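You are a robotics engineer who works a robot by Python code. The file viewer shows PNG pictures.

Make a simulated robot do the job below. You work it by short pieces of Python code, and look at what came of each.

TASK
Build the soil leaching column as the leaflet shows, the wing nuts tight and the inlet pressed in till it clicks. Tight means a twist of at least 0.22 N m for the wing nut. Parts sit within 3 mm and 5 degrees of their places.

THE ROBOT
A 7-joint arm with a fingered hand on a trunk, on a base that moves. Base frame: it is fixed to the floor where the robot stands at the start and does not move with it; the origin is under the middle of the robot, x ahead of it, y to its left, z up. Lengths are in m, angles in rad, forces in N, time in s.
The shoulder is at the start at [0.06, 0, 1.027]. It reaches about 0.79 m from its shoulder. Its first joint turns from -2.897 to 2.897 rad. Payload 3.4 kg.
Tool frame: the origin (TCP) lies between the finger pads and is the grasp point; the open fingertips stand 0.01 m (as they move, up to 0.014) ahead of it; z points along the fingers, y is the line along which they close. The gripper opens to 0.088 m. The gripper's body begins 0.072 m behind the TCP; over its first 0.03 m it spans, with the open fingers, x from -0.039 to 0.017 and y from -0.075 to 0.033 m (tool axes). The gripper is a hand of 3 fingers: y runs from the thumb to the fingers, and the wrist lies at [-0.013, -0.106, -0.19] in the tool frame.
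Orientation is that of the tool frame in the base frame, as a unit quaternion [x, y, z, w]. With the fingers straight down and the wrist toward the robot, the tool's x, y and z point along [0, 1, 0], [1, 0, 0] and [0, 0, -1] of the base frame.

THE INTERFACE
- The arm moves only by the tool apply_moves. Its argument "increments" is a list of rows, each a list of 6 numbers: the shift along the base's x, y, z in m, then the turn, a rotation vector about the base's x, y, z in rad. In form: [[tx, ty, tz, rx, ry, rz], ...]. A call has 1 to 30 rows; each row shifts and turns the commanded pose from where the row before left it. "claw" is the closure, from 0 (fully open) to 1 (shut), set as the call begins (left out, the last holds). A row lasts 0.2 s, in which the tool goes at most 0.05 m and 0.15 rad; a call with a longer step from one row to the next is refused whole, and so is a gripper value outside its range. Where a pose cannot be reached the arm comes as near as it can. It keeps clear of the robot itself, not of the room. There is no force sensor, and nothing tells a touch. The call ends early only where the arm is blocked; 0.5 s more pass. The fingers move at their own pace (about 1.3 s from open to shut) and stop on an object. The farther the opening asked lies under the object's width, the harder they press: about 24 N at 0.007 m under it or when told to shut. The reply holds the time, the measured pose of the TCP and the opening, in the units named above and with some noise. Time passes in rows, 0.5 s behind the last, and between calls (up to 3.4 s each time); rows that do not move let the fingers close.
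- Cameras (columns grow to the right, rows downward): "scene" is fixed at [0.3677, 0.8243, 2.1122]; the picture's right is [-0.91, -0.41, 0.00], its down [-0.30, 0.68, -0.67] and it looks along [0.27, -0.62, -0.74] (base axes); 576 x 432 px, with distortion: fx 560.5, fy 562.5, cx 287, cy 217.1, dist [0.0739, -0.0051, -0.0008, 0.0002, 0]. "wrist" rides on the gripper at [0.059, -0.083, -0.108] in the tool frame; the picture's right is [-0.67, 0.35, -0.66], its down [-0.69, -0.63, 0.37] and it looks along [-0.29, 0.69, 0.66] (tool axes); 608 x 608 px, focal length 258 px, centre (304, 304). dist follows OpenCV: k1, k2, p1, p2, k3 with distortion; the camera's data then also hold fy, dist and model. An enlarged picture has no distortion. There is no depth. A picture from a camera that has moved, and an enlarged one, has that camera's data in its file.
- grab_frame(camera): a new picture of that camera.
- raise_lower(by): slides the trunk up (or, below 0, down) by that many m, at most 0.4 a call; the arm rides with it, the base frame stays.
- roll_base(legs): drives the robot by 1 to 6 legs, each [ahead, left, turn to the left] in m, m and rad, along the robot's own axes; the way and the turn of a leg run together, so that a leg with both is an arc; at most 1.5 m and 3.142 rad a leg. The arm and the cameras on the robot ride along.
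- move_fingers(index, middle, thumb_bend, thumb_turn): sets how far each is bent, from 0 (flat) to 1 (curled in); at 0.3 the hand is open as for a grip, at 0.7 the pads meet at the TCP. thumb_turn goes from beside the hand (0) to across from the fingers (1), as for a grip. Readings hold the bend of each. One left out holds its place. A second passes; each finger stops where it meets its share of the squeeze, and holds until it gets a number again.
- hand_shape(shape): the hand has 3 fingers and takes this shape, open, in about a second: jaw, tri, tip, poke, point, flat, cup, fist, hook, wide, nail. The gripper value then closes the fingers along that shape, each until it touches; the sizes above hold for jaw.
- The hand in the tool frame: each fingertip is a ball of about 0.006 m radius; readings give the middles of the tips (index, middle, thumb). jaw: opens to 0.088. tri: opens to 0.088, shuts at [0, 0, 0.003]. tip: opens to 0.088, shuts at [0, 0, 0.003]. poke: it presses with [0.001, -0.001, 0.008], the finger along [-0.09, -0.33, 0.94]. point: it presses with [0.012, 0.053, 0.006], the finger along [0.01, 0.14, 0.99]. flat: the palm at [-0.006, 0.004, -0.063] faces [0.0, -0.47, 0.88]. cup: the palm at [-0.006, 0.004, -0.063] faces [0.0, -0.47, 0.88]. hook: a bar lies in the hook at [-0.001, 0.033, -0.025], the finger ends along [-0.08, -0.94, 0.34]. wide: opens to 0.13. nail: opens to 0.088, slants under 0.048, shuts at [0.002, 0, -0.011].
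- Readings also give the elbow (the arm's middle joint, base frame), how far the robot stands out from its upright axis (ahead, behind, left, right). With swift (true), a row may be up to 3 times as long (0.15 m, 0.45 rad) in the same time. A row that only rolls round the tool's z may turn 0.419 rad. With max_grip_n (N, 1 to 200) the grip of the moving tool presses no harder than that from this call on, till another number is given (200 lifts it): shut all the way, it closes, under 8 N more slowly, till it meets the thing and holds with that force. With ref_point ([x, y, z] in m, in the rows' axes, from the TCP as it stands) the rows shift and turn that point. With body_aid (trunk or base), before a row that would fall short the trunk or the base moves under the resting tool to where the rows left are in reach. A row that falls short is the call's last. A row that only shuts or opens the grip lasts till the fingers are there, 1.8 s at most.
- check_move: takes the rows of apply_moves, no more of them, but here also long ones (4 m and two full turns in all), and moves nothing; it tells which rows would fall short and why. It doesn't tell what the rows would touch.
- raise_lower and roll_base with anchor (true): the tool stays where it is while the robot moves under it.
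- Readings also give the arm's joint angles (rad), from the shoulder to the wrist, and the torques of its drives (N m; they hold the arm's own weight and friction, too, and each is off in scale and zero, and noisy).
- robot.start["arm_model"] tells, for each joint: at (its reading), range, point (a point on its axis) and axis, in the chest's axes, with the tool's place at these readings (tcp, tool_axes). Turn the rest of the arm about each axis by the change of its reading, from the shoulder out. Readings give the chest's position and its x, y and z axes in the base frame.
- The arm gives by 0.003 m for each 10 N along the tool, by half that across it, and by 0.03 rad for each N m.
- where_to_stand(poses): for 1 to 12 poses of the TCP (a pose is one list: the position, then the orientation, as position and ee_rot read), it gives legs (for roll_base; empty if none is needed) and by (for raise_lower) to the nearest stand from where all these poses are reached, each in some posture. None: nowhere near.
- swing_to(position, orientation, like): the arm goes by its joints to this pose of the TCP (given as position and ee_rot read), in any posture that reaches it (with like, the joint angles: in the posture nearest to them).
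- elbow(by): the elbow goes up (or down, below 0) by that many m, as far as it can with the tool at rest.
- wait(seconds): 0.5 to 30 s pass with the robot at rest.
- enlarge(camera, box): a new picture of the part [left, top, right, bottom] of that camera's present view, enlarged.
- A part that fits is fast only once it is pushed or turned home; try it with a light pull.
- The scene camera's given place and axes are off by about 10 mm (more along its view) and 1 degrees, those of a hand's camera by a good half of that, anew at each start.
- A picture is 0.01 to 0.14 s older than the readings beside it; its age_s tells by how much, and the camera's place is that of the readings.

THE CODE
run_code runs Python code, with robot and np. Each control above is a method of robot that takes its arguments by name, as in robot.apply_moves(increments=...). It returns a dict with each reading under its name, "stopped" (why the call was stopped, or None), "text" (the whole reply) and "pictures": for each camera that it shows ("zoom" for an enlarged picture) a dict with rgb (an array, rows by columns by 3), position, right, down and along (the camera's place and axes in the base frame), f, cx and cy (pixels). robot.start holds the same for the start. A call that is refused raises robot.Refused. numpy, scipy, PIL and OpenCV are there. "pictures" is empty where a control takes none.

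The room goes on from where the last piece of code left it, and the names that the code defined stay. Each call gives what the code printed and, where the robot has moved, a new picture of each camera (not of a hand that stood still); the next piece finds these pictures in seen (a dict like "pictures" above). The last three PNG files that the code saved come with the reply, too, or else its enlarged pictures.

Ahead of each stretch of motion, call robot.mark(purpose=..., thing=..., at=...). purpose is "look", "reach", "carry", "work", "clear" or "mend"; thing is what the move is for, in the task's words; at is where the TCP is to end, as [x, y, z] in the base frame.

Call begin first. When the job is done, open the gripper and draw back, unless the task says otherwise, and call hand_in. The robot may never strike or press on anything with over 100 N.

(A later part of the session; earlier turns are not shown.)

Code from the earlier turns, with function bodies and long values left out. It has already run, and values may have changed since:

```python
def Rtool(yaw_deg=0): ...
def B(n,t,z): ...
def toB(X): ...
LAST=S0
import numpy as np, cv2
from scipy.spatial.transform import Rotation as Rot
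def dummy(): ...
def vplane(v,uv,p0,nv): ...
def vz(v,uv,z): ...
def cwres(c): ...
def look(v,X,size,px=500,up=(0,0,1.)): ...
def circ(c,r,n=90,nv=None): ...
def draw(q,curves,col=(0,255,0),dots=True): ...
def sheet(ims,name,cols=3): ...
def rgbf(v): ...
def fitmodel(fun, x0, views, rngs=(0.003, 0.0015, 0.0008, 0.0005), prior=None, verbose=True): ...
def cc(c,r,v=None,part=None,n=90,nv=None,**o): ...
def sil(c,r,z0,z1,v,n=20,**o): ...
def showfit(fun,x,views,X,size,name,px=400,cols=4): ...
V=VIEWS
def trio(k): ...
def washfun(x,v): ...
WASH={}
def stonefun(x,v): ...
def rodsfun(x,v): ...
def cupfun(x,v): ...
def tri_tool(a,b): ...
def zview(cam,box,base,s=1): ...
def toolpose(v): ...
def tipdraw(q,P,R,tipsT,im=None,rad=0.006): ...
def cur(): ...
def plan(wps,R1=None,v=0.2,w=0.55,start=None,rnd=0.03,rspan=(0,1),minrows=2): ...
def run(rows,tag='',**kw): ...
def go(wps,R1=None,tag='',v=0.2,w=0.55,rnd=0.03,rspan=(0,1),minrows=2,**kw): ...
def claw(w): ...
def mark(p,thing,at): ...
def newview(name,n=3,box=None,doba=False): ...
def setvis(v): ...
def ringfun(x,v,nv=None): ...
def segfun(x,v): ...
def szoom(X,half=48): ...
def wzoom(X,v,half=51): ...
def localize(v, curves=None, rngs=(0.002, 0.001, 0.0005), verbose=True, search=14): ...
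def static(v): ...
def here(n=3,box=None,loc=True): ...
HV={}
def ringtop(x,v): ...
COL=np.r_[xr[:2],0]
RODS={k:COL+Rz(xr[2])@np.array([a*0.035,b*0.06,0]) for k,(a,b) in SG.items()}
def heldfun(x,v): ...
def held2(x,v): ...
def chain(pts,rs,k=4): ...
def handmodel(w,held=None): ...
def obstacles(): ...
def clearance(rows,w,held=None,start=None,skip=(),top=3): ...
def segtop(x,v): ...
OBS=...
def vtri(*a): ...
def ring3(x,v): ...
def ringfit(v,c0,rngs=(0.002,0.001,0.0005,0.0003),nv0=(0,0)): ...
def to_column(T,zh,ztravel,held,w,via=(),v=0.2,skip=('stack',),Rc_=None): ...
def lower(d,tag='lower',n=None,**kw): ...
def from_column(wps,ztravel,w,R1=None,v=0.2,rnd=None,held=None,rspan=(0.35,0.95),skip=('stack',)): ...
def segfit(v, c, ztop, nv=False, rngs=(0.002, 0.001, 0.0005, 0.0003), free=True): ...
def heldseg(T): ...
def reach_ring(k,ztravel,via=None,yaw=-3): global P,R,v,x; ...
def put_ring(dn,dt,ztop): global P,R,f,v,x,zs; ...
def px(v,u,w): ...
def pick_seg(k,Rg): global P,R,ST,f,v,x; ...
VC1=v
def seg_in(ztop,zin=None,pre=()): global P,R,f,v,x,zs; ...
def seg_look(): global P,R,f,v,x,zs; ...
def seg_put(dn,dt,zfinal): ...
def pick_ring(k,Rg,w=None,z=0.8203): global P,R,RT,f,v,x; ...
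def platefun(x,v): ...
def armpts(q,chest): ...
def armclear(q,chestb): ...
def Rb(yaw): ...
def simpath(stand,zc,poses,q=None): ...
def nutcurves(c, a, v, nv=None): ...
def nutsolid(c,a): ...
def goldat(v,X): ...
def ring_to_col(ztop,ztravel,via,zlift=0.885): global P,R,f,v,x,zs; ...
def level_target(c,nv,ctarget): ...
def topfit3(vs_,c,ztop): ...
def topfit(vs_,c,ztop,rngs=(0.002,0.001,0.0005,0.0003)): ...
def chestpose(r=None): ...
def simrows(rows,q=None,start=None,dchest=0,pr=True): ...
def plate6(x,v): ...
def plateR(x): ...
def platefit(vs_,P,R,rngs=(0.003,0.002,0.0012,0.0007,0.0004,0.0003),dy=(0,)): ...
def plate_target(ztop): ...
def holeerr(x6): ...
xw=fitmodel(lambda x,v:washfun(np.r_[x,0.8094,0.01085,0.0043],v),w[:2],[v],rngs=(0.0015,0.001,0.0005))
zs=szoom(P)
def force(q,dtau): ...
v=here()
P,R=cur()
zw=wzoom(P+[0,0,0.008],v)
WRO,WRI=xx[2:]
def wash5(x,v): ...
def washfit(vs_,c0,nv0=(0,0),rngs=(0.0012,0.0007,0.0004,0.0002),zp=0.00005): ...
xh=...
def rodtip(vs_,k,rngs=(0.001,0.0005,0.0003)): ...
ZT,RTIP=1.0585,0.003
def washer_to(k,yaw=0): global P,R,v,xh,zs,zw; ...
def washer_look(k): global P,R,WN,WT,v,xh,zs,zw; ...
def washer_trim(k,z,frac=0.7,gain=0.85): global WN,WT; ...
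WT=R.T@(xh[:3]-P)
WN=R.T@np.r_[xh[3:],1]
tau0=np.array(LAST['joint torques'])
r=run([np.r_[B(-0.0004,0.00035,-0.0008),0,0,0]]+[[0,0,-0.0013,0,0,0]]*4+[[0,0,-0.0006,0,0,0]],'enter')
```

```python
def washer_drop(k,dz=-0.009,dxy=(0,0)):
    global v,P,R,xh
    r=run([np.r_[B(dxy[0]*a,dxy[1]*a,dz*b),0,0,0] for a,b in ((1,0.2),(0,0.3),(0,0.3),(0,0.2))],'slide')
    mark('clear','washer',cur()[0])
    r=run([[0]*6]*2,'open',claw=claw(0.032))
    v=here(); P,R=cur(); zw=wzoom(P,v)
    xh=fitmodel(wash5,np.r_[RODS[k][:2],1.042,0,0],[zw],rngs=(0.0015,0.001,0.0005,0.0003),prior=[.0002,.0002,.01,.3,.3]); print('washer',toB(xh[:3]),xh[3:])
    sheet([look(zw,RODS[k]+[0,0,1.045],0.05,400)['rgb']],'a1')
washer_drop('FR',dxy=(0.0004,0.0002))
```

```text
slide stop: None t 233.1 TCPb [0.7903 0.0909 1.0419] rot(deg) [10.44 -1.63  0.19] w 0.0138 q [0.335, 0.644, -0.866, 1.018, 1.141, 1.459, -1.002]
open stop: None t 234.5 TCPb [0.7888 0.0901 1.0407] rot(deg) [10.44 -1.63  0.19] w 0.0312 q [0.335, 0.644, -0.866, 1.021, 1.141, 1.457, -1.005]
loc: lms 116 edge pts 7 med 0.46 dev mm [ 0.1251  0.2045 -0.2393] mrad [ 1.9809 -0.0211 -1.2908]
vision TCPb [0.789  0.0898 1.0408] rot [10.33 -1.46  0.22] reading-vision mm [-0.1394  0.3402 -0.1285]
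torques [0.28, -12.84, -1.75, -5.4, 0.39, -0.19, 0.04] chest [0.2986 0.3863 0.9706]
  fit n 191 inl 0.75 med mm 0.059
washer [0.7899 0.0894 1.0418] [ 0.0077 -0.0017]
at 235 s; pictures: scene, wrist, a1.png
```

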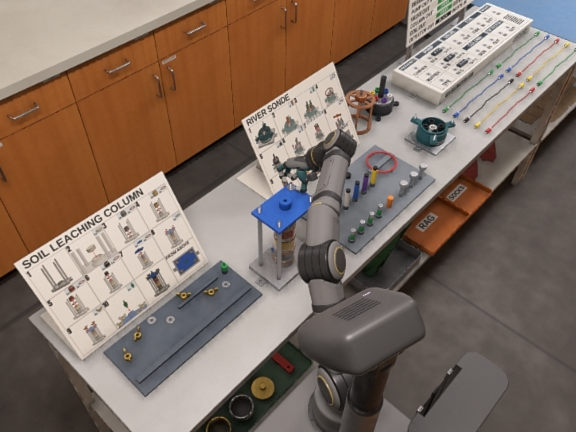

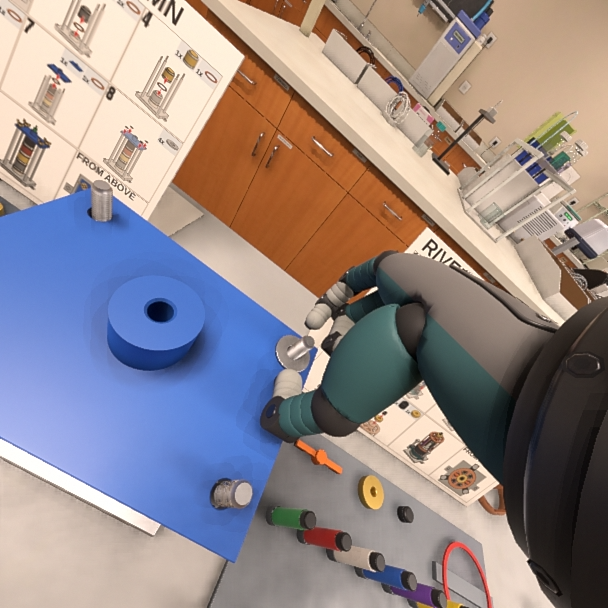

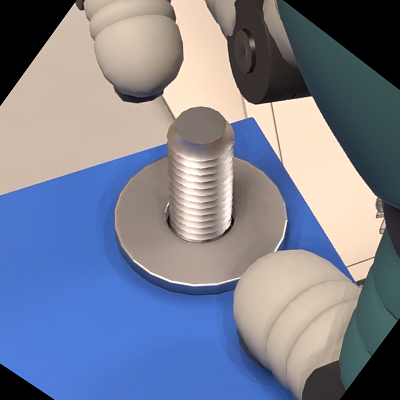

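```python
VW1=v; ZW1=zw; ZS1=szoom(P)
def reach_washer(k,yaw=0,w=0.032,off=(0,0)):
    global v,P,R,xw,tau0
    P,R=cur(); p=toB(P); c=WASH[k]; R1=Rtool(yaw); tg=np.r_[c[:2],0.826]+B(off[0],off[1],0)-R1@[0.0008,-0.001,0]; g=toB(tg)
    rows=plan([B(p[0],p[1],1.09),B(0.79,0.33 if g[1]>0.35 else 0.315,1.085),B(g[0],g[1],0.89),tg],R1,v=0.21,rnd=[0.025,0.06,0.035],rspan=(0.08,0.85))
    d=clearance(rows[2:],0.032,start=(P+rows[:2,:3].sum(0)+[0,0,0.008],R),top=4); simrows(rows); c_=robot.check_move(increments=rows.tolist())['text'].split('\n')[0]; print(c_)
    if d>0.002 and c_.startswith('every'):
        mark('reach','washer',np.r_[tg[:2],0.802])
        r=run(np.r_[rows,np.zeros((1,6))],'to '+k,claw=claw(w)); print(r['fingertips'])
        v=here(); P,R=cur(); tau0=np.array(r['joint torques'])
        xw=fitmodel(lambda x,v:wash5(np.r_[x,0.8094,0,0],v),c[:2],[v],rngs=(0.0015,0.001,0.0005)); print(toB(np.r_[xw,0]),toB(c[:3]))
        return np.linalg.norm(xw-c[:2])<0.001
def pick_washer(k,yaw=0,off=(0,0)):
    global v,P,R,xh,WT,WN,zw
    R1=Rtool(yaw); tips_=np.array(LAST['fingertips']); MID=(tips_[0]+tips_[2])/2; MID[2]=-0.0105
    tg=np.r_[xw,0.8076+0.004]-R1@MID+B(off[0],off[1],0)
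    r=run(np.r_[plan([tg],R1,v=0.04),np.zeros((1,6))],'down'); print('F',force(r['joint angles'],np.array(r['joint torques'])-tau0))
    r=run([[0]*6],'close',claw=1.0,max_grip_n=5); print(r['fingertips'])
    mark('carry','washer',COL+[0,0,1.04])
    r=run([[0,0,0.008,0,0,0]]*3,'lift')
    v=here(); P,R=cur(); zw=wzoom(P+[0,0,0.008],v)
    xh=washfit([zw],P+R@[0.0005,-0.0004,-0.0052],rngs=(0.002,0.0012,0.0007,0.0004,0.0002),zp=0.0002); WT=R.T@(xh[:3]-P); WN=R.T@np.r_[xh[3:],1]
    print('held',WT,'tilt',toB(np.r_[xh[3:],1]))
    sheet([draw(look(zw,xh[:3],0.05,400),[c[0][::4] for c in wash5(xh,zw)])],'a1')
    WASH.pop(k,None)
    return 0.012<r['width']<0.019
if reach_washer('wa2'):
    VW2=v; ZW2=wzoom(P+R@[0,0.02,-0.012],v); ZS2=szoom(P)
    print(pick_washer('wa2'))
```

```text
clear: [('FR', 22, 'middle', 0), ('stack', 22, 'thumb', 1), ('FL', 30, 'middle', 3), ('pl3', 34, 'thumb', 0)] rows 15
sim: q [-0.76  0.48 -0.58  1.88  0.3   0.23  0.04] err 0.0 forearm (0.133, 'NR', 0) elbow [0.478 0.471 1.189] min|q6| 0.23 min q4 0.87
every row is in reach
to wa2 stop: None t 238.8 TCPb [0.8454 0.4981 0.825 ] rot(deg) [ 0.03 -0.16  0.01] w 0.0313 q [-0.73, 0.473, -0.541, 1.869, 0.23, 0.236, 0.101]
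[[0.0013, 0.0221, -0.0094], [-0.008, -0.0031, -0.0405], [0.0007, -0.0227, -0.0104]]
loc: lms 74 edge pts 28 med 0.49 dev mm [-0.1093 -0.7042 -0.438 ] mrad [ 0.3498 -0.2713  0.187 ]
vision TCPb [0.8453 0.4992 0.8258] rot [-0.15 -0.03 -0.02] reading-vision mm [ 0.1092 -1.1926 -0.7654]
torques [0.2, -11.48, -1.41, -5.59, 0.0, -0.47, 0.03] chest [0.2972 0.3862 0.9688]
  fit n 174 inl 0.97 med mm 0.019
[0.8422 0.4989 0.    ] [0.8423 0.4988 0.8094]
down stop: None t 240.4 TCPb [0.842  0.4965 0.8037] rot(deg) [-0.04 -0.25  0.01] w 0.0319 q [-0.682, 0.508, -0.487, 1.897, 0.251, 0.162, 0.082]
F [1.8127 0.6745 5.2756]
close stop: None t 241.3 TCPb [0.8419 0.4964 0.8035] rot(deg) [-0.04 -0.25 -0.15] w 0.0202 q [-0.681, 0.508, -0.485, 1.897, 0.253, 0.164, 0.08]
[[0.002, 0.0144, -0.0111], [-0.008, -0.0031, -0.0405], [0.0018, -0.0169, -0.012]]
lift stop: None t 242.4 TCPb [0.841  0.4964 0.8262] rot(deg) [ 0.09 -0.07  0.01] w 0.016 q [-0.731, 0.459, -0.543, 1.888, 0.223, 0.229, 0.101]
loc: lms 75 edge pts 21 med 0.43 dev mm [ 0.1252 -0.1611 -0.3283] mrad [ 0.8083 -0.6569 -2.9061]
vision TCPb [0.8415 0.4975 0.8258] rot [-0.14 -0.03 -0.01] reading-vision mm [-0.5234 -1.0467  0.4314]
torques [0.32, -11.38, -1.55, -5.17, -0.05, -0.44, 0.0] chest [0.2972 0.3862 0.9688]
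  fit n 177 inl 0.94 med mm 0.036
held [ 0.0023  0.0001 -0.0053] tilt [ 0.0182 -0.0064  1.    ]
True
at 242 s; pictures: scene, wrist, a1.png
```

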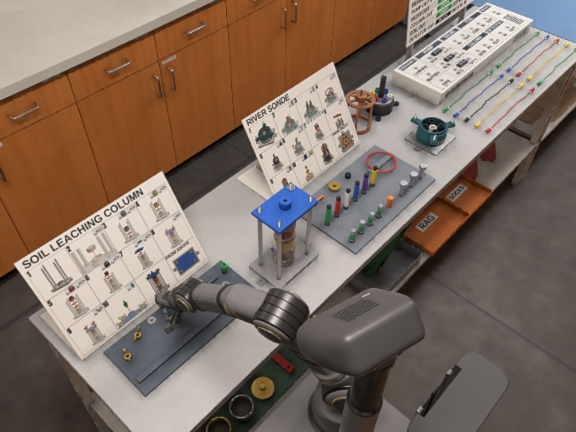

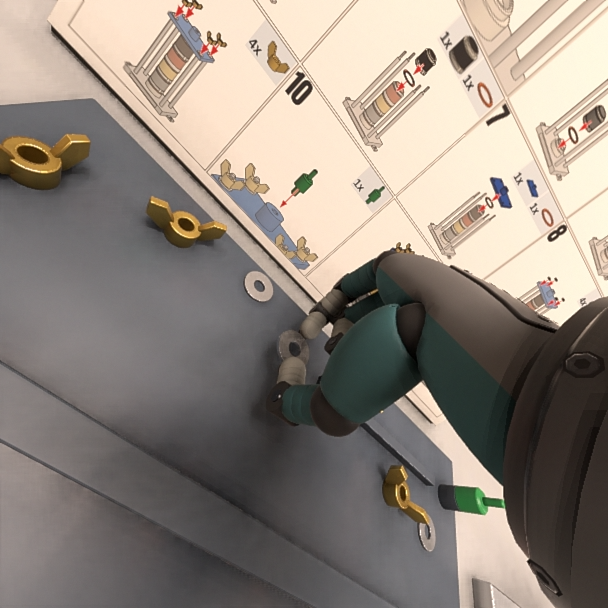

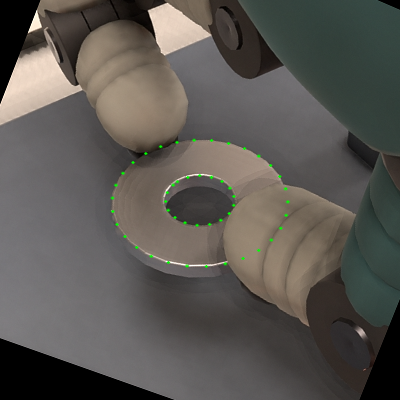

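```python
washer_to('NR')
```

```text
clear: [('pl0', 15, 'thumb', 17), ('pl3', 18, 'index', 17), ('stack', 23, 'index', 14)] rows 18
sim: q [ 0.01  0.39 -1.16  1.37  0.97  1.33 -1.2 ] err 0.0 forearm (0.174, 'NR', 17) elbow [0.47  0.351 1.204] min|q6| 0.26 min q4 1.29
every row is in reach
to NR stop: None t 246.7 TCPb [0.7194 0.0862 1.06  ] rot(deg) [-0.22 -0.69  0.17] w 0.0 q [0.042, 0.389, -1.126, 1.361, 0.956, 1.333, -1.199]
loc: lms 100 edge pts 106 med 0.35 dev mm [0.1208 0.1774 0.8346] mrad [0.5385 0.4338 0.3894]
vision TCPb [0.7189 0.0859 1.0597] rot [-0.31 -0.73  0.08] reading-vision mm [0.537  0.3103 0.2746]
torques [-0.21, -8.98, -1.74, -5.78, 0.29, -0.27, 0.08] chest [0.2989 0.3848 0.971 ]
  fit n 88 inl 0.7 med mm 0.08
washer [0.7185 0.0869 1.065 ] tilt [0.0448 0.1345] in tool [ 0.0009 -0.0004 -0.0052] rod [0.7198 0.0896 0.    ] err mm [-1.37 -2.75]
at 247 s; pictures: scene, wrist, a1.png
```

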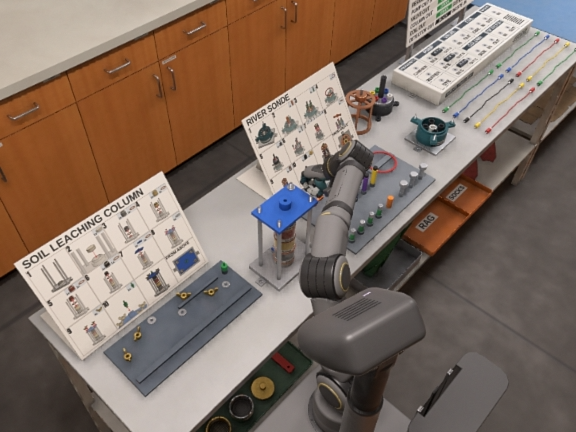

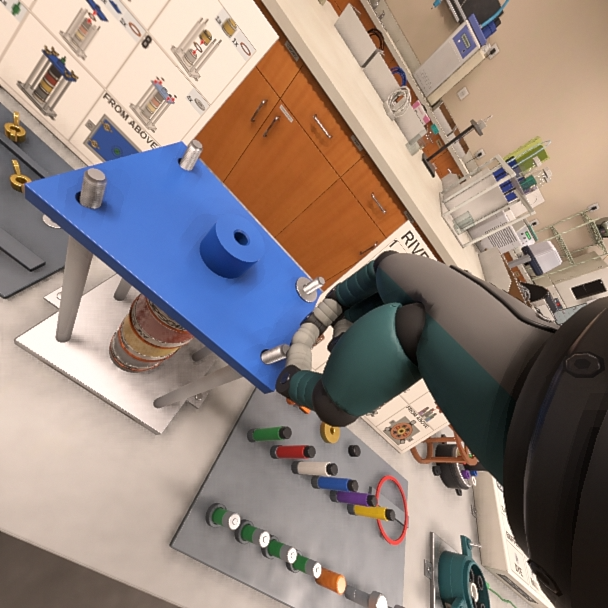

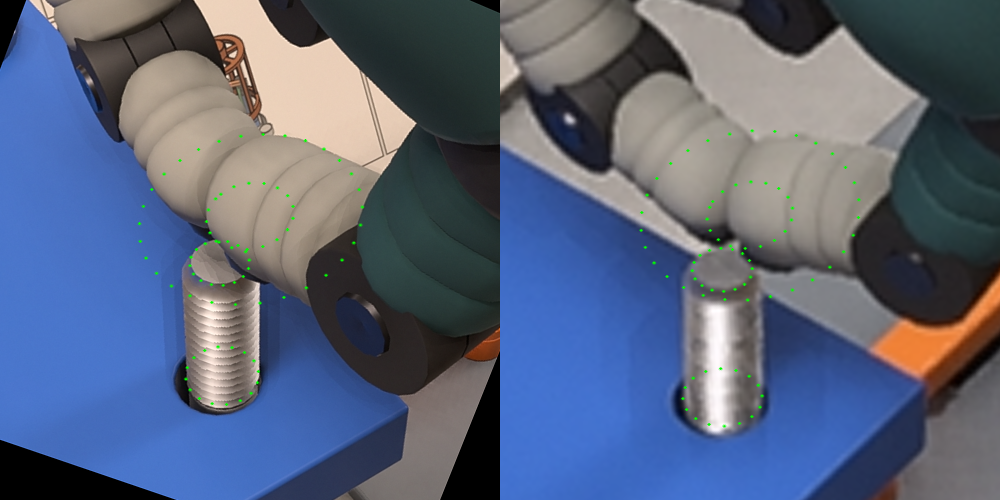

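```python
zs=zview('scene',[130,265,250,355],V['S'],s=1.6)
im=draw(zs,[circ(x[:3],0.011,24) for x in WASH.values()])
sheet([im],'a1'); ZSm=zs
```

```text
at 247 s; pictures: a1.png
```

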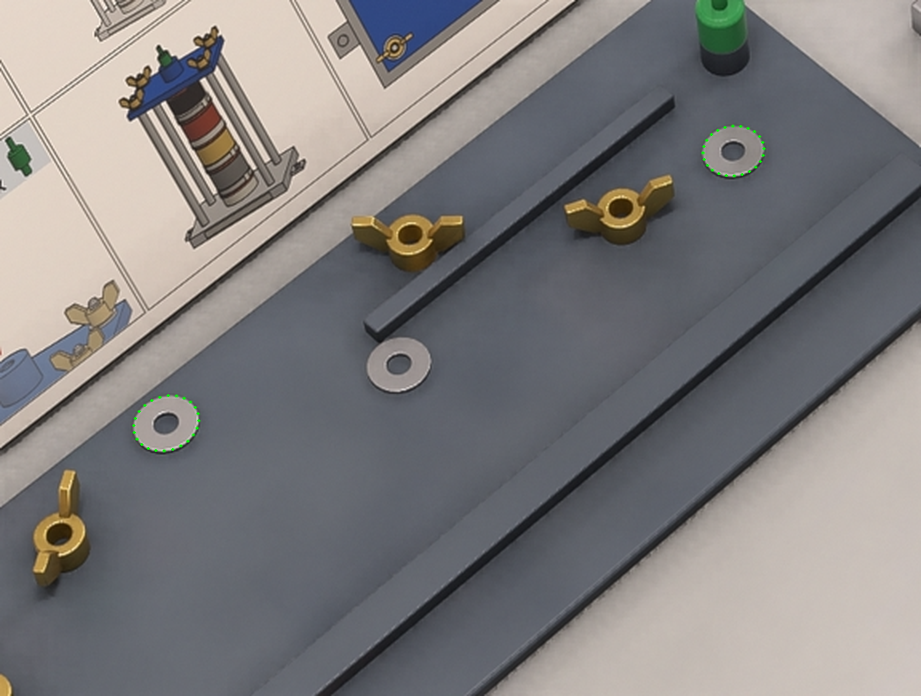

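```python
c=vz(ZSm,(399,364),0.8094)[0]
xw=fitmodel(lambda x,v:wash5(np.r_[x,0.8094,0,0],v),c[:2],[ZSm],rngs=(0.001,0.0005)); WASH['wa2']=np.r_[xw,0.8094,WRO,WRI]; print('washer',toB(WASH['wa2'][:3]))
for nm,uv,z in (('bar L far top',(365,320),0.8135),('bar L near top',(379,333),0.8135),('bar L near foot',(381,340),0.8075),('bar R far top',(661,88),0.8135),('bar R near top',(675,100),0.8135),('bar R near foot',(676,107),0.8075),('mat far',(0,497),0.8075),('mat far',(330,246),0.8075),('mat right',(830,68),0.8075),('mat right',(915,139),0.8075)):
    print(nm,toB(vz(ZSm,uv,z)[0]))
Pa,Ra=toolpose(VW1)
qa=look(ZW1,Pa+Ra@[0,0.012,-0.015],0.08,500); qa=look(VW1,Pa+Ra@[0,0.0,-0.015],0.11,600); qb=look(ZS1,Pa+Ra@[0,0.0,-0.015],0.11,600)
sheet([qa['rgb'],qb['rgb']],'a1')
```

```text
fit n 190 inl 0.98 med mm 0.033
washer [0.8368 0.4631 0.8094]
bar L far top [0.8566 0.4608 0.8135]
bar L near top [0.849  0.4609 0.8135]
bar L near foot [0.8498 0.4603 0.8075]
bar R far top [0.8546 0.3226 0.8135]
bar R near top [0.8469 0.3228 0.8135]
bar R near foot [0.8478 0.322  0.8075]
mat far [0.896  0.5889 0.8075]
mat far [0.893  0.4471 0.8075]
mat right [0.8195 0.2713 0.8075]
mat right [0.7742 0.2724 0.8075]
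at 247 s; pictures: a1.png
```

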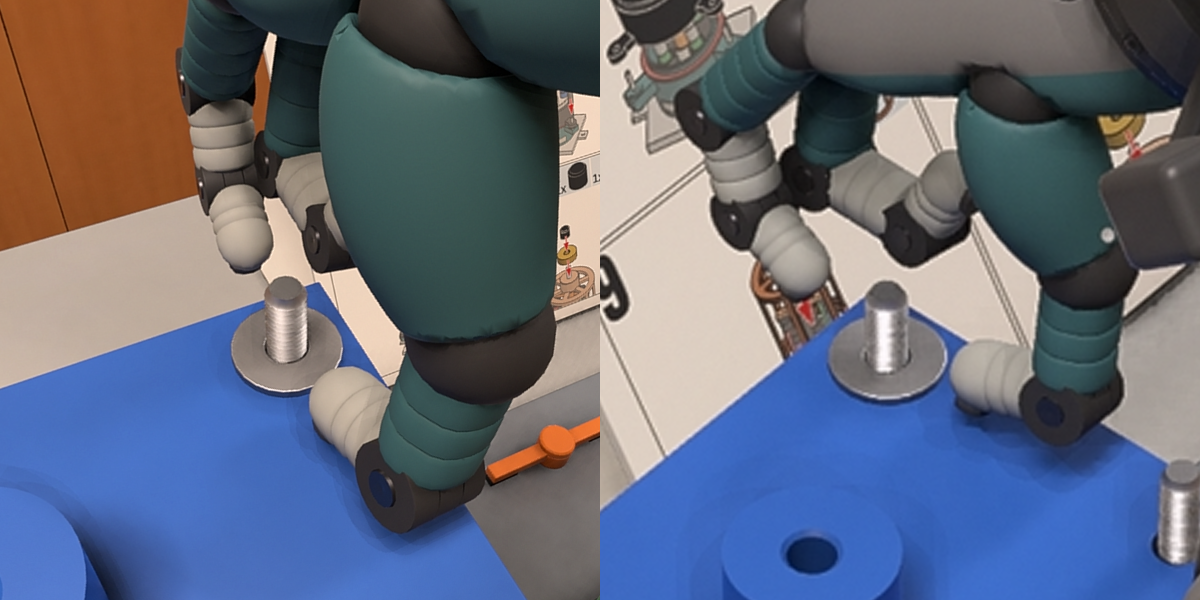

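```python
for nm,uv,xx_ in (('idx DIP',(133,220),0.009),('idx PIP',(96,117),0.012),('th IP',(450,411),0.008),('mid DIP',(305,240),-0.002),('mid PIP',(198,180),-0.004),('th MCP',(492,275),0.0)):
    X=vplane(qb,uv,Pa+Ra@[xx_,0,0],Ra[:,0])[0]; print(nm,Ra.T@(X-Pa))
print('th IP tri',Ra.T@(vtri((qa,(381,488)),(qb,(450,411)))[0]-Pa),'mid DIP tri',Ra.T@(vtri((qa,(313,239)),(qb,(305,240)))[0]-Pa))
_hm=handmodel
def handmodel(w,held=None):
    S,N=_hm(w,held)
    if LAST['shape']!='nail': return S,N
    k=[i for i,n in enumerate(N) if n not in('index','middle','thumb')]; S=[S[i] for i in k]; N=[N[i] for i in k]; h=w/2
    for n,l in (('index',chain([(0.001,h+0.006,-0.0105),(0.002,h+0.018,-0.019),(0.005,0.5*h+0.032,-0.04),(0.009,0.0255,-0.066)],[0.006,0.008,0.009,0.011])),
                ('middle',chain([(-0.008,-0.003,-0.04),(-0.009,0.003,-0.026),(-0.011,0.025,-0.031),(-0.014,0.0255,-0.068)],[0.007,0.008,0.009,0.011])),
                ('thumb',chain([(0.001,-h-0.006,-0.0105),(0,-h-0.024,-0.014),(-0.002,-0.5*h-0.033,-0.043),(-0.004,-0.028,-0.08)],[0.0065,0.009,0.012,0.017]))):
        S+=l; N+=[n]*len(l)
    return np.array(S),N
for i,t in enumerate(np.linspace(0.326,0.457,34)): OBS['bar%d'%i]=(B(0.8512+(t-0.326)/0.131*0.002,t,0)[:2],0.0042,0.8135)
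OBS['inlet']=(B(0.8505,0.294,0)[:2],0.008,0.842); OBS['inlet2']=(B(0.8505,0.294,0)[:2],0.003,0.855)
for k,yaws in (('wa2',(40,55,70,-90)),('wa3',(45,60,70)),('wa1',(0,10,15,20))):
    for yaw in yaws:
        R1=Rtool(yaw); tg=np.r_[WASH[k][:2],0.8035]-R1@[0.0025,-0.0005,0]; print(k,yaw,end=' '); clearance(np.array([[0,0,-0.02,0,0,0]]),0.031,start=(tg+[0,0,0.02],R1),top=3)
dummy()
```

```text
idx DIP [ 0.009   0.0334 -0.018 ]
idx PIP [ 0.012   0.0431 -0.0376]
th IP [ 0.008  -0.0418 -0.0189]
mid DIP [-0.002   0.0024 -0.0264]
mid PIP [-0.004   0.0295 -0.0232]
th MCP [ 0.    -0.04  -0.045]
th IP tri [ 0.0059 -0.0404 -0.0169] mid DIP tri [-0.0009  0.0018 -0.0277]
wa2 40 clear: [('bar33', 8, 'middle', 0), ('bar32', 8, 'middle', 0), ('bar31', 9, 'middle', 0)] rows 1
wa2 55 clear: [('bar33', 8, 'middle', 0), ('bar32', 8, 'middle', 0), ('bar31', 10, 'middle', 0)] rows 1
wa2 70 clear: [('bar33', 8, 'middle', 0), ('bar32', 9, 'middle', 0), ('bar31', 11, 'middle', 0)] rows 1
wa2 -90 clear: [('bar27', 7, 'index', 0), ('bar28', 7, 'index', 0), ('bar26', 7, 'index', 0)] rows 1
wa3 45 clear: [('leaf1', 12, 'index', 0), ('n3w0', 19, 'index', 0), ('n3w1', 24, 'index', 0)] rows 1
wa3 60 clear: [('n3w0', 10, 'index', 0), ('n3w1', 15, 'index', 0), ('leaf1', 17, 'middle', 0)] rows 1
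wa3 70 clear: [('n3w0', 4, 'index', 0), ('n3w1', 8, 'index', 0), ('n3', 17, 'index', 0)] rows 1
wa1 0 clear: [('inlet', -1, 'middle', 0), ('bar0', -1, 'index', 0), ('bar1', 1, 'index', 0)] rows 1
wa1 10 clear: [('bar0', -2, 'index', 0), ('bar1', -1, 'index', 0), ('bar2', 0, 'index', 0)] rows 1
wa1 15 clear: [('pl2', -6, 'wrist', 0), ('bar0', -1, 'index', 0), ('bar1', -1, 'index', 0)] rows 1
wa1 20 clear: [('pl2', -14, 'wrist', 0), ('bar1', -1, 'index', 0), ('bar2', -1, 'index', 0)] rows 1
at 247 s; pictures: dummy.png
```

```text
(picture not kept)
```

```python
def reach_washer(k,yaw=0,w=0.032,off=(0,0),purpose='reach',dmin=0.002):
    global v,P,R,xw,tau0
    P,R=cur(); p=toB(P); c=WASH[k]; R1=Rtool(yaw); tg=np.r_[c[:2],0.824]+B(off[0],off[1],0)-R1@[0.002,-0.0005,0]; g=toB(tg)
    rows=plan([B(p[0],p[1],1.09),B(0.79,0.33 if g[1]>0.35 else 0.315,1.085),B(g[0],g[1],0.89),tg],R1,v=0.21,rnd=[0.025,0.06,0.035],rspan=(0.08,0.85))
    d=clearance(rows[2:],0.032,start=(P+rows[:2,:3].sum(0),Rot.from_rotvec(rows[:2,3:].sum(0)).as_matrix()@R),top=4); simrows(rows); c_=robot.check_move(increments=rows.tolist())['text'].split('\n')[0]; print(c_)
    if d>dmin and c_.startswith('every'):
        mark(purpose,'washer',np.r_[tg[:2],0.802])
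        r=run(np.r_[rows,np.zeros((1,6))],'to '+k,claw=claw(w)); print(r['fingertips'])
        v=here(); P,R=cur(); tau0=np.array(r['joint torques'])
        xw=fitmodel(lambda x,v:wash5(np.r_[x,0.8094,0,0],v),c[:2],[v],rngs=(0.0015,0.001,0.0005)); print(toB(np.r_[xw,0]),toB(c[:3]))
        return np.linalg.norm(xw-c[:2])<0.001
def pinch_washer(k,yaw=0,off=(0,0),z=0.8008):
    global v,P,R,xh,WT,WN,zw
    R1=Rtool(yaw); tg=np.r_[xw,z]-R1@[0.002,-0.0005,0]+B(off[0],off[1],0)
    r=run(np.r_[plan([tg],R1,v=0.04),np.zeros((1,6))],'down'); print('F',force(r['joint angles'],np.array(r['joint torques'])-tau0))
    r=run([[0]*6]*9,'close',claw=1.0,max_grip_n=5); print(r['fingertips'])
    v=here(); P,R=cur(); zw=wzoom(P+[0,0,0.008],v)
    xh=washfit([zw],np.r_[xw,0.8094],rngs=(0.002,0.0012,0.0007,0.0004,0.0002),zp=0.0002); WT=R.T@(xh[:3]-P); WN=R.T@np.r_[xh[3:],1]
    print('on mat',toB(xh[:3]),WT,'tilt',toB(np.r_[xh[3:],1]))
    zs=szoom(P)
    sheet([look(a,xh[:3],0.045,500)['rgb'] for a in (zw,zs)],'a1')
if reach_washer('wa2',55,purpose='mend'): pinch_washer('wa2',55)
```

```text
clear: [('bar33', 23, 'index', 13), ('bar30', 25, 'thumb', 13), ('bar29', 25, 'thumb', 13), ('bar31', 25, 'thumb', 13)] rows 14
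sim: q [-0.49  0.64 -0.66  1.69  1.25  0.95 -1.78] err 0.0 forearm (0.102, 'FL', 11) elbow [0.526 0.447 1.164] min|q6| 0.95 min q4 1.31
every row is in reach
to wa2 stop: None t 250.3 TCPb [0.8406 0.4614 0.8217] rot(deg) [ 0.17  0.03 55.01] w 0.0315 q [-0.475, 0.648, -0.649, 1.681, 1.251, 0.955, -1.778]
[[0.0009, 0.0219, -0.0098], [-0.007, -0.0031, -0.0385], [0.0017, -0.0217, -0.011]]
loc: lms 80 edge pts 19 med 0.38 dev mm [-0.3576 -1.0874  0.8981] mrad [ 0.3657 -0.2839  0.5225]
vision TCPb [0.8402 0.4611 0.8219] rot [-0.06  0.03 54.95] reading-vision mm [ 0.3747  0.2553 -0.1641]
torques [0.43, -11.95, -1.63, -5.01, 0.34, -0.06, -0.01] chest [0.2992 0.3854 0.9709]
  fit n 187 inl 0.94 med mm 0.043
[0.8368 0.4629 0.    ] [0.8368 0.4631 0.8094]
down stop: None t 251.5 TCPb [0.8395 0.4634 0.803 ] rot(deg) [ 0.03 -0.17 54.76] w 0.0317 q [-0.456, 0.675, -0.618, 1.698, 1.297, 0.923, -1.833]
F [3.1028 0.897  3.9006]
close stop: None t 253.5 TCPb [0.8385 0.4642 0.8033] rot(deg) [ 0.03 -0.17 55.01] w 0.0161 q [-0.457, 0.675, -0.618, 1.7, 1.293, 0.923, -1.833]
[[0.0016, 0.0126, -0.011], [-0.0064, -0.0034, -0.0459], [0.0019, -0.0162, -0.0103]]
loc: lms 72 edge pts 20 med 0.27 dev mm [ 0.3112 -0.6128  0.2659] mrad [-0.3003  0.8056 -0.0144]
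vision TCPb [0.8382 0.4628 0.803 ] rot [-0.1  -0.14 55.  ] reading-vision mm [0.3522 1.3422 0.2712]
torques [0.23, -9.88, -1.39, -3.24, -0.04, -0.19, 0.0] chest [0.2987 0.3853 0.9709]
  fit n 171 inl 0.9 med mm 0.033
on mat [0.8375 0.4634 0.8087] [ 0.0009  0.     -0.0057] tilt [-0.0098  0.0003  1.    ]
at 254 s; pictures: scene, wrist, a1.png
```

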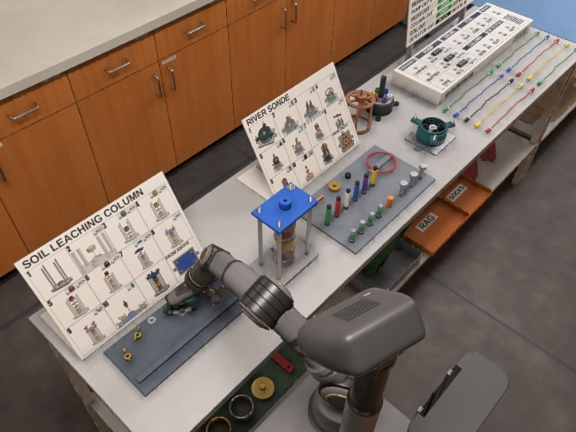

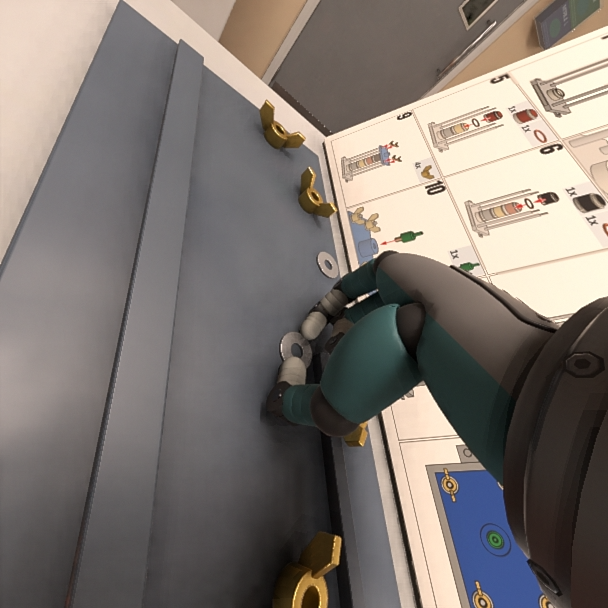

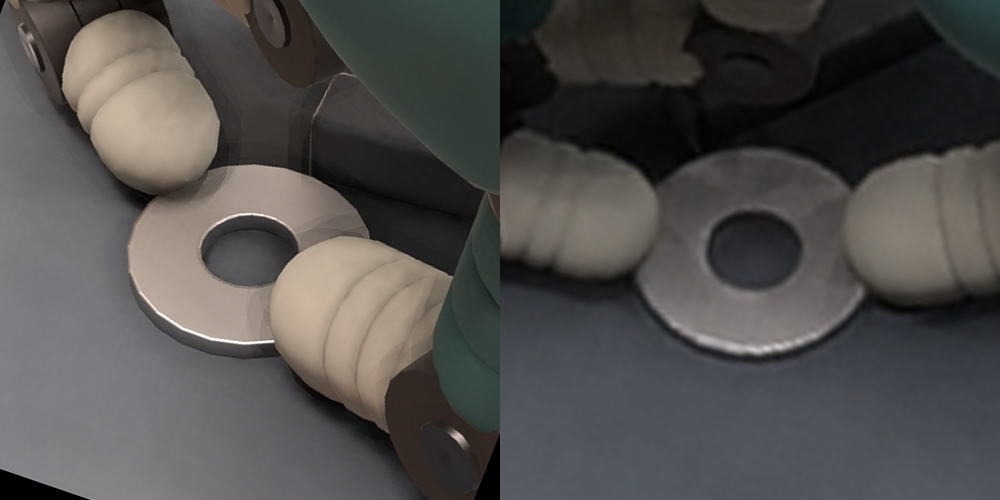

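```python
def washer_carry(k,yaw=0,lift=None):
    global WT,WN
    P,R=cur(); WT=WT+[0,0,0.0005]; WN=np.array([0,0,-1.])
    up=np.array([[0,0,0.008,0,0,0]]*3); P0=P+[0,0,0.022]; p=toB(P0); R1=Rtool(yaw)
    tg=RODS[k]+[0,0,ZT+0.0055]-R1@WT; g=toB(tg)
    rows=plan([B(p[0],p[1],0.875),B(0.785,max(0.315,min(p[1],0.35)),1.085),B(g[0],g[1],1.085),tg],R1,v=0.18,start=(P0,R),rnd=[0.03,0.06,0.02],rspan=(0.03,0.6))
    rows[0,2]+=0.005; rows[1,2]-=0.005
    d=clearance(rows,0.022,start=(P0,R),skip=(k,)); rows=np.r_[up,rows,np.zeros((1,6))]; simrows(rows); c=robot.check_move(increments=rows[:30].tolist())['text'].split('\n')[0]; print(c)
    if d>0.002 and c.startswith('every'):
        mark('carry','washer',tg-[0,0,0.02])
        r=run(rows,'to '+k); washer_look(k)
WASH.pop('wa2'); washer_carry('NR')
```

```text
clear: [('pl0', 23, 'thumb', 17), ('pl3', 25, 'index', 17), ('bar33', 25, 'index', 0)] rows 18
sim: q [-1.38 -0.43 -1.91  1.36 -0.01  1.1  -0.69] err 0.0 forearm (0.111, 'FL', 0) elbow [0.367 0.261 1.203] min|q6| 0.87 min q4 1.29
every row is in reach
to NR stop: None t 259.1 TCPb [0.7212 0.0902 1.0587] rot(deg) [ 0.19 -0.13 -0.15] w 0.0146 q [-1.365, -0.452, -1.878, 1.365, -0.049, 1.093, -0.658]
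loc: lms 96 edge pts 100 med 0.32 dev mm [-0.6011 -0.4515 -0.7103] mrad [1.393  0.4037 0.3736]
vision TCPb [0.7198 0.0906 1.0581] rot [ 0.13 -0.1  -0.16] reading-vision mm [ 1.3982 -0.3174  0.5945]
torques [0.13, 6.44, 1.36, -5.92, 0.19, -0.34, 0.07] chest [0.2987 0.3848 0.9705]
  fit n 183 inl 0.76 med mm 0.064
washer [0.7206 0.0913 1.0615] tilt [-0.0277  0.4166] in tool [ 0.0007  0.0008 -0.0034] rod [0.7198 0.0896 0.    ] err mm [0.76 1.68]
at 259 s; pictures: scene, wrist, a1.png
```

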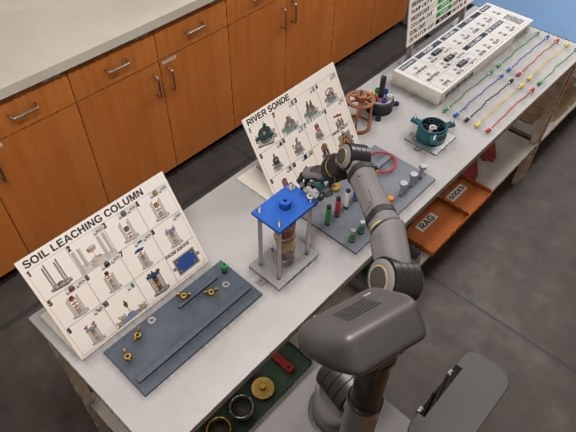

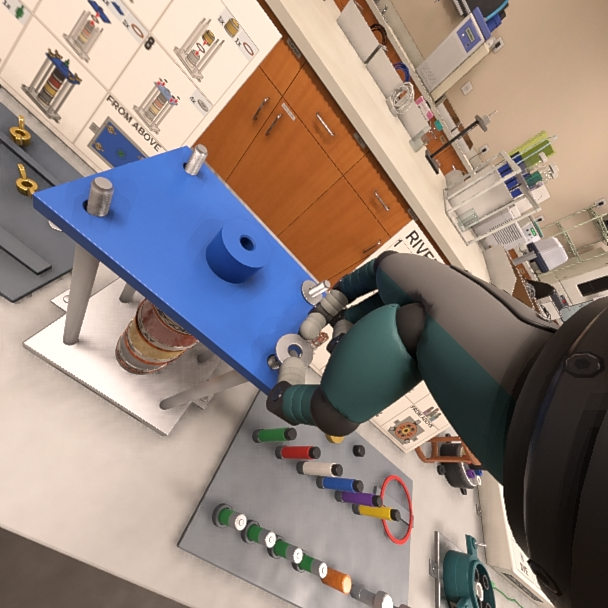

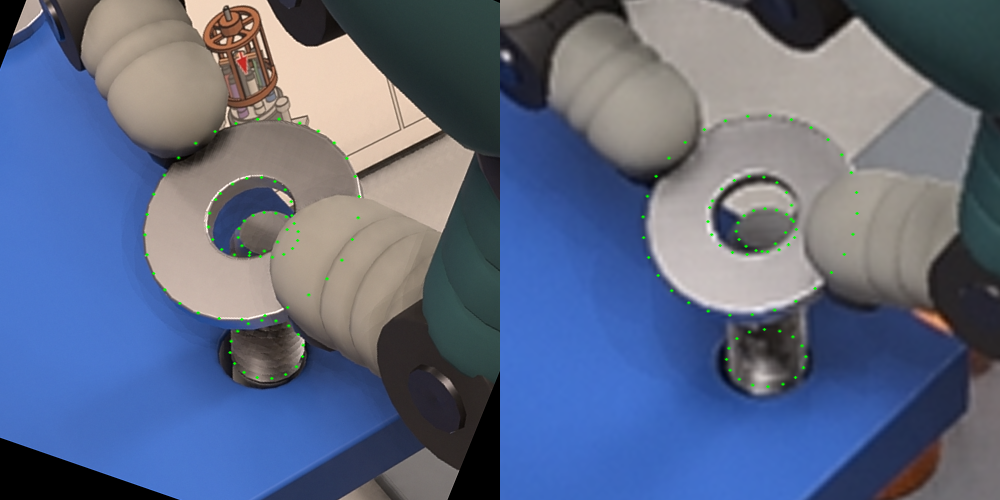

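```python
def washer_look(k,zt=-0.0046):
    global v,P,R,xh,zw,zs,WT,WN
    v=here(); P,R=cur(); zw=wzoom(P+[0,0,0.003],v); zs=szoom(P)
    nv=R@WN; xh=washfit([zw],P+R@WT,nv[:2]/nv[2],rngs=(0.002,0.0015,0.001,0.0005,0.0003,0.0002),zp=0.0002)
    xh=washfit([zw,zs],xh[:3],xh[3:],rngs=(0.0005,0.0003),zp=0.01); T=R.T@(xh[:3]-P)
    d=xh[:3]-zw['o']; xh[:3]+=0.5*d*(zt-T[2])/(R.T@d)[2]      # half way to the depth that the nails give
    print('washer',toB(xh[:3]),'tilt',toB(np.r_[xh[3:],1])[:2],'raw in tool',T,'err mm',(toB(xh[:3]-0.001*np.r_[xh[3:],1]-RODS[k])[:2]*1000).round(2))
    sheet([draw(look(a,xh[:3]-[0,0,0.005],0.05,400),[c[0][::4] for c in wash5(xh,a)]+[circ(RODS[k]+[0,0,ZT],RTIP,16)]) for a in (zw,zs)],'a1')
xh[:3]+=B(-0.0004,0.0003,0.00055)
washer_trim('NR',1.0625,frac=0.55,gain=0.9)
```

```text
trim stop: None t 260.6 TCPb [0.7198 0.0891 1.0581] rot(deg) [13.41  0.48 -0.12] w 0.0146 q [-1.489, -0.616, -1.937, 1.18, -0.038, 1.281, -0.572]
loc: lms 140 edge pts 105 med 0.35 dev mm [-0.0753  0.3019 -0.3952] mrad [-0.1837 -1.5381  0.36  ]
vision TCPb [0.719  0.089  1.0586] rot [13.24  0.59 -0.18] reading-vision mm [ 0.7626  0.0766 -0.4565]
torques [-0.38, 8.99, 1.88, -5.5, 0.38, -0.24, 0.08] chest [0.2987 0.3846 0.9705]
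  fit n 183 inl 0.77 med mm 0.065
  fit n 358 inl 0.62 med mm 0.111
washer [0.7187 0.0893 1.0633] tilt [-0.03   0.166] raw in tool [ 0.0014 -0.0004 -0.0046] err mm [-1.13 -0.52]
at 261 s; pictures: scene, wrist, a1.png
```

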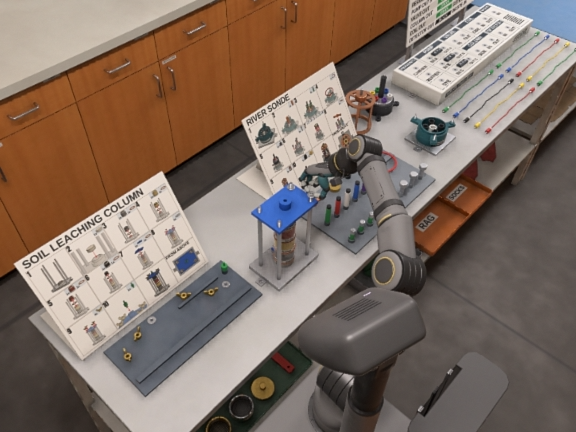

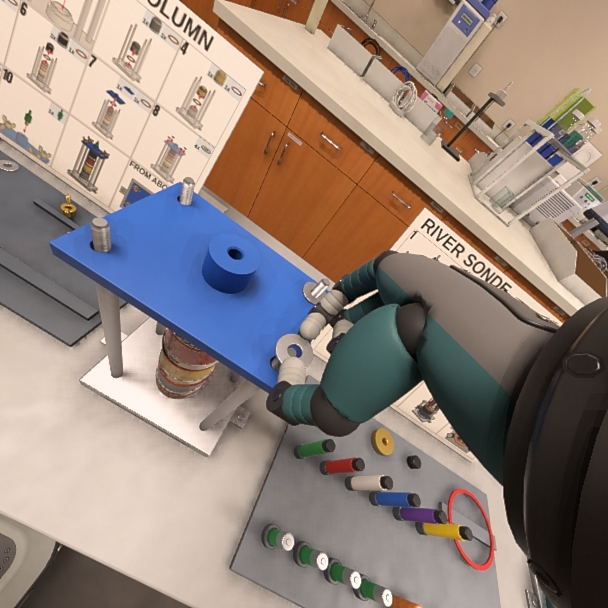

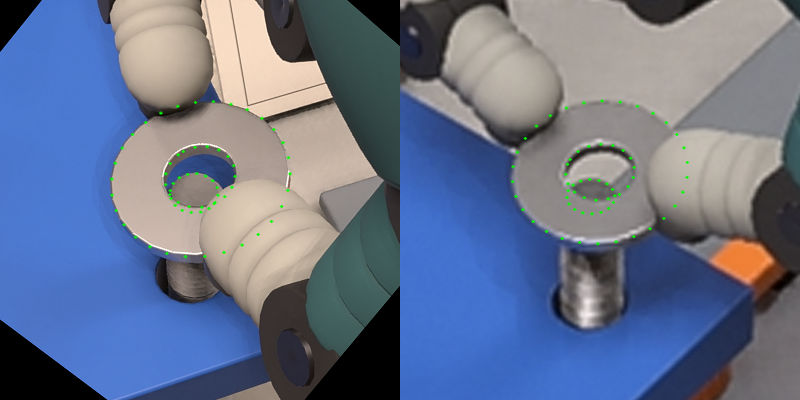

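```python
import inspect
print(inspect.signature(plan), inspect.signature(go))
P,R=cur(); WT=R.T@(xh[:3]-P); WN=R.T@np.r_[xh[3:],1]
mark('carry','washer',RODS['NR']+[0,0,1.045])
rows=[np.r_[B(0.001,0.0004,-0.0008),0,0,0]]+[np.r_[B(0,0,-0.0013),0,0,0]]*5+[np.zeros(6)]
r=run(rows,'onto NR'); washer_look('NR')
```

```text
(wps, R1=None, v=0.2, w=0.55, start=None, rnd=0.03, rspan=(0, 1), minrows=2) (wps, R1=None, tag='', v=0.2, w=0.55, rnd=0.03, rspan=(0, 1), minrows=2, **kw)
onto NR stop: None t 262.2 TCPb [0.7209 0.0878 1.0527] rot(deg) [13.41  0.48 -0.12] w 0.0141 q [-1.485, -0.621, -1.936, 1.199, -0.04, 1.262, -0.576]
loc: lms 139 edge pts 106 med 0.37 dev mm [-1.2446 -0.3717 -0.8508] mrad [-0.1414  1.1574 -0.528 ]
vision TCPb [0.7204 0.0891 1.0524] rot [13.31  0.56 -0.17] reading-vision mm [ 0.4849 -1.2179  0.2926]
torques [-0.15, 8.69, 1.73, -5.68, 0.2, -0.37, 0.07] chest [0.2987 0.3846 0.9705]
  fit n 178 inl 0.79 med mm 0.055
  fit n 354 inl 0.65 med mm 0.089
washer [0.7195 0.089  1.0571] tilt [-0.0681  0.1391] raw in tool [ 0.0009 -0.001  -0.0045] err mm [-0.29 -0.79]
at 262 s; pictures: scene, wrist, a1.png
```

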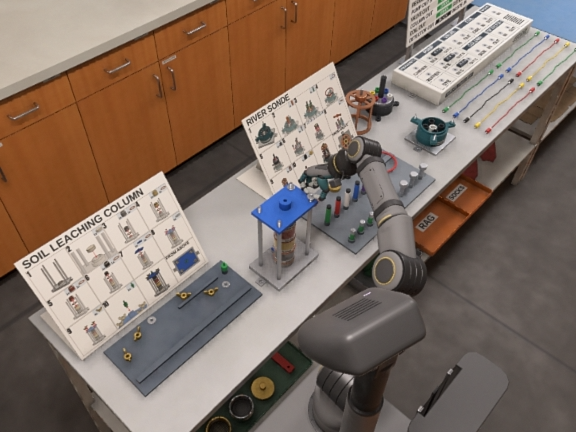

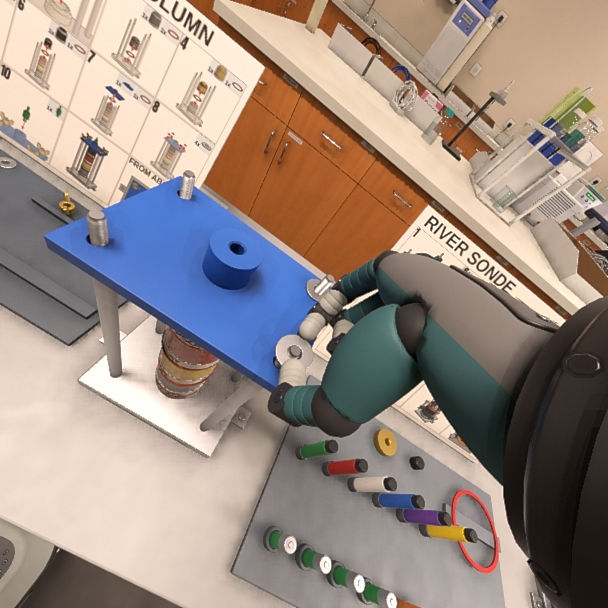

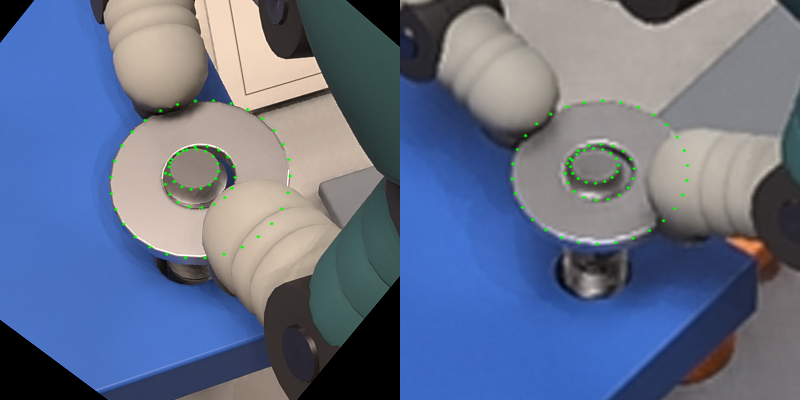

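```python
washer_drop('NR',dxy=(0.0001,0.0004))
```

```text
slide stop: None t 263.4 TCPb [0.7209 0.0893 1.044 ] rot(deg) [13.48  0.57 -0.12] w 0.0141 q [-1.466, -0.621, -1.929, 1.241, -0.038, 1.23, -0.585]
open stop: None t 264.8 TCPb [0.7208 0.0901 1.0424] rot(deg) [13.41  0.48 -0.12] w 0.032 q [-1.464, -0.62, -1.929, 1.243, -0.038, 1.229, -0.585]
loc: lms 123 edge pts 115 med 0.38 dev mm [-0.6849  0.1847  1.6096] mrad [0.9195 1.4146 0.1463]
vision TCPb [0.7204 0.0903 1.0429] rot [13.3   0.55 -0.18] reading-vision mm [ 0.4259 -0.2184 -0.4702]
torques [0.42, 9.06, 1.95, -5.29, 0.3, -0.3, 0.03] chest [0.2987 0.3846 0.9705]
  fit n 171 inl 0.81 med mm 0.054
washer [0.7201 0.0893 1.0416] [ 0.0098 -0.0031]
at 265 s; pictures: scene, wrist, a1.png
```

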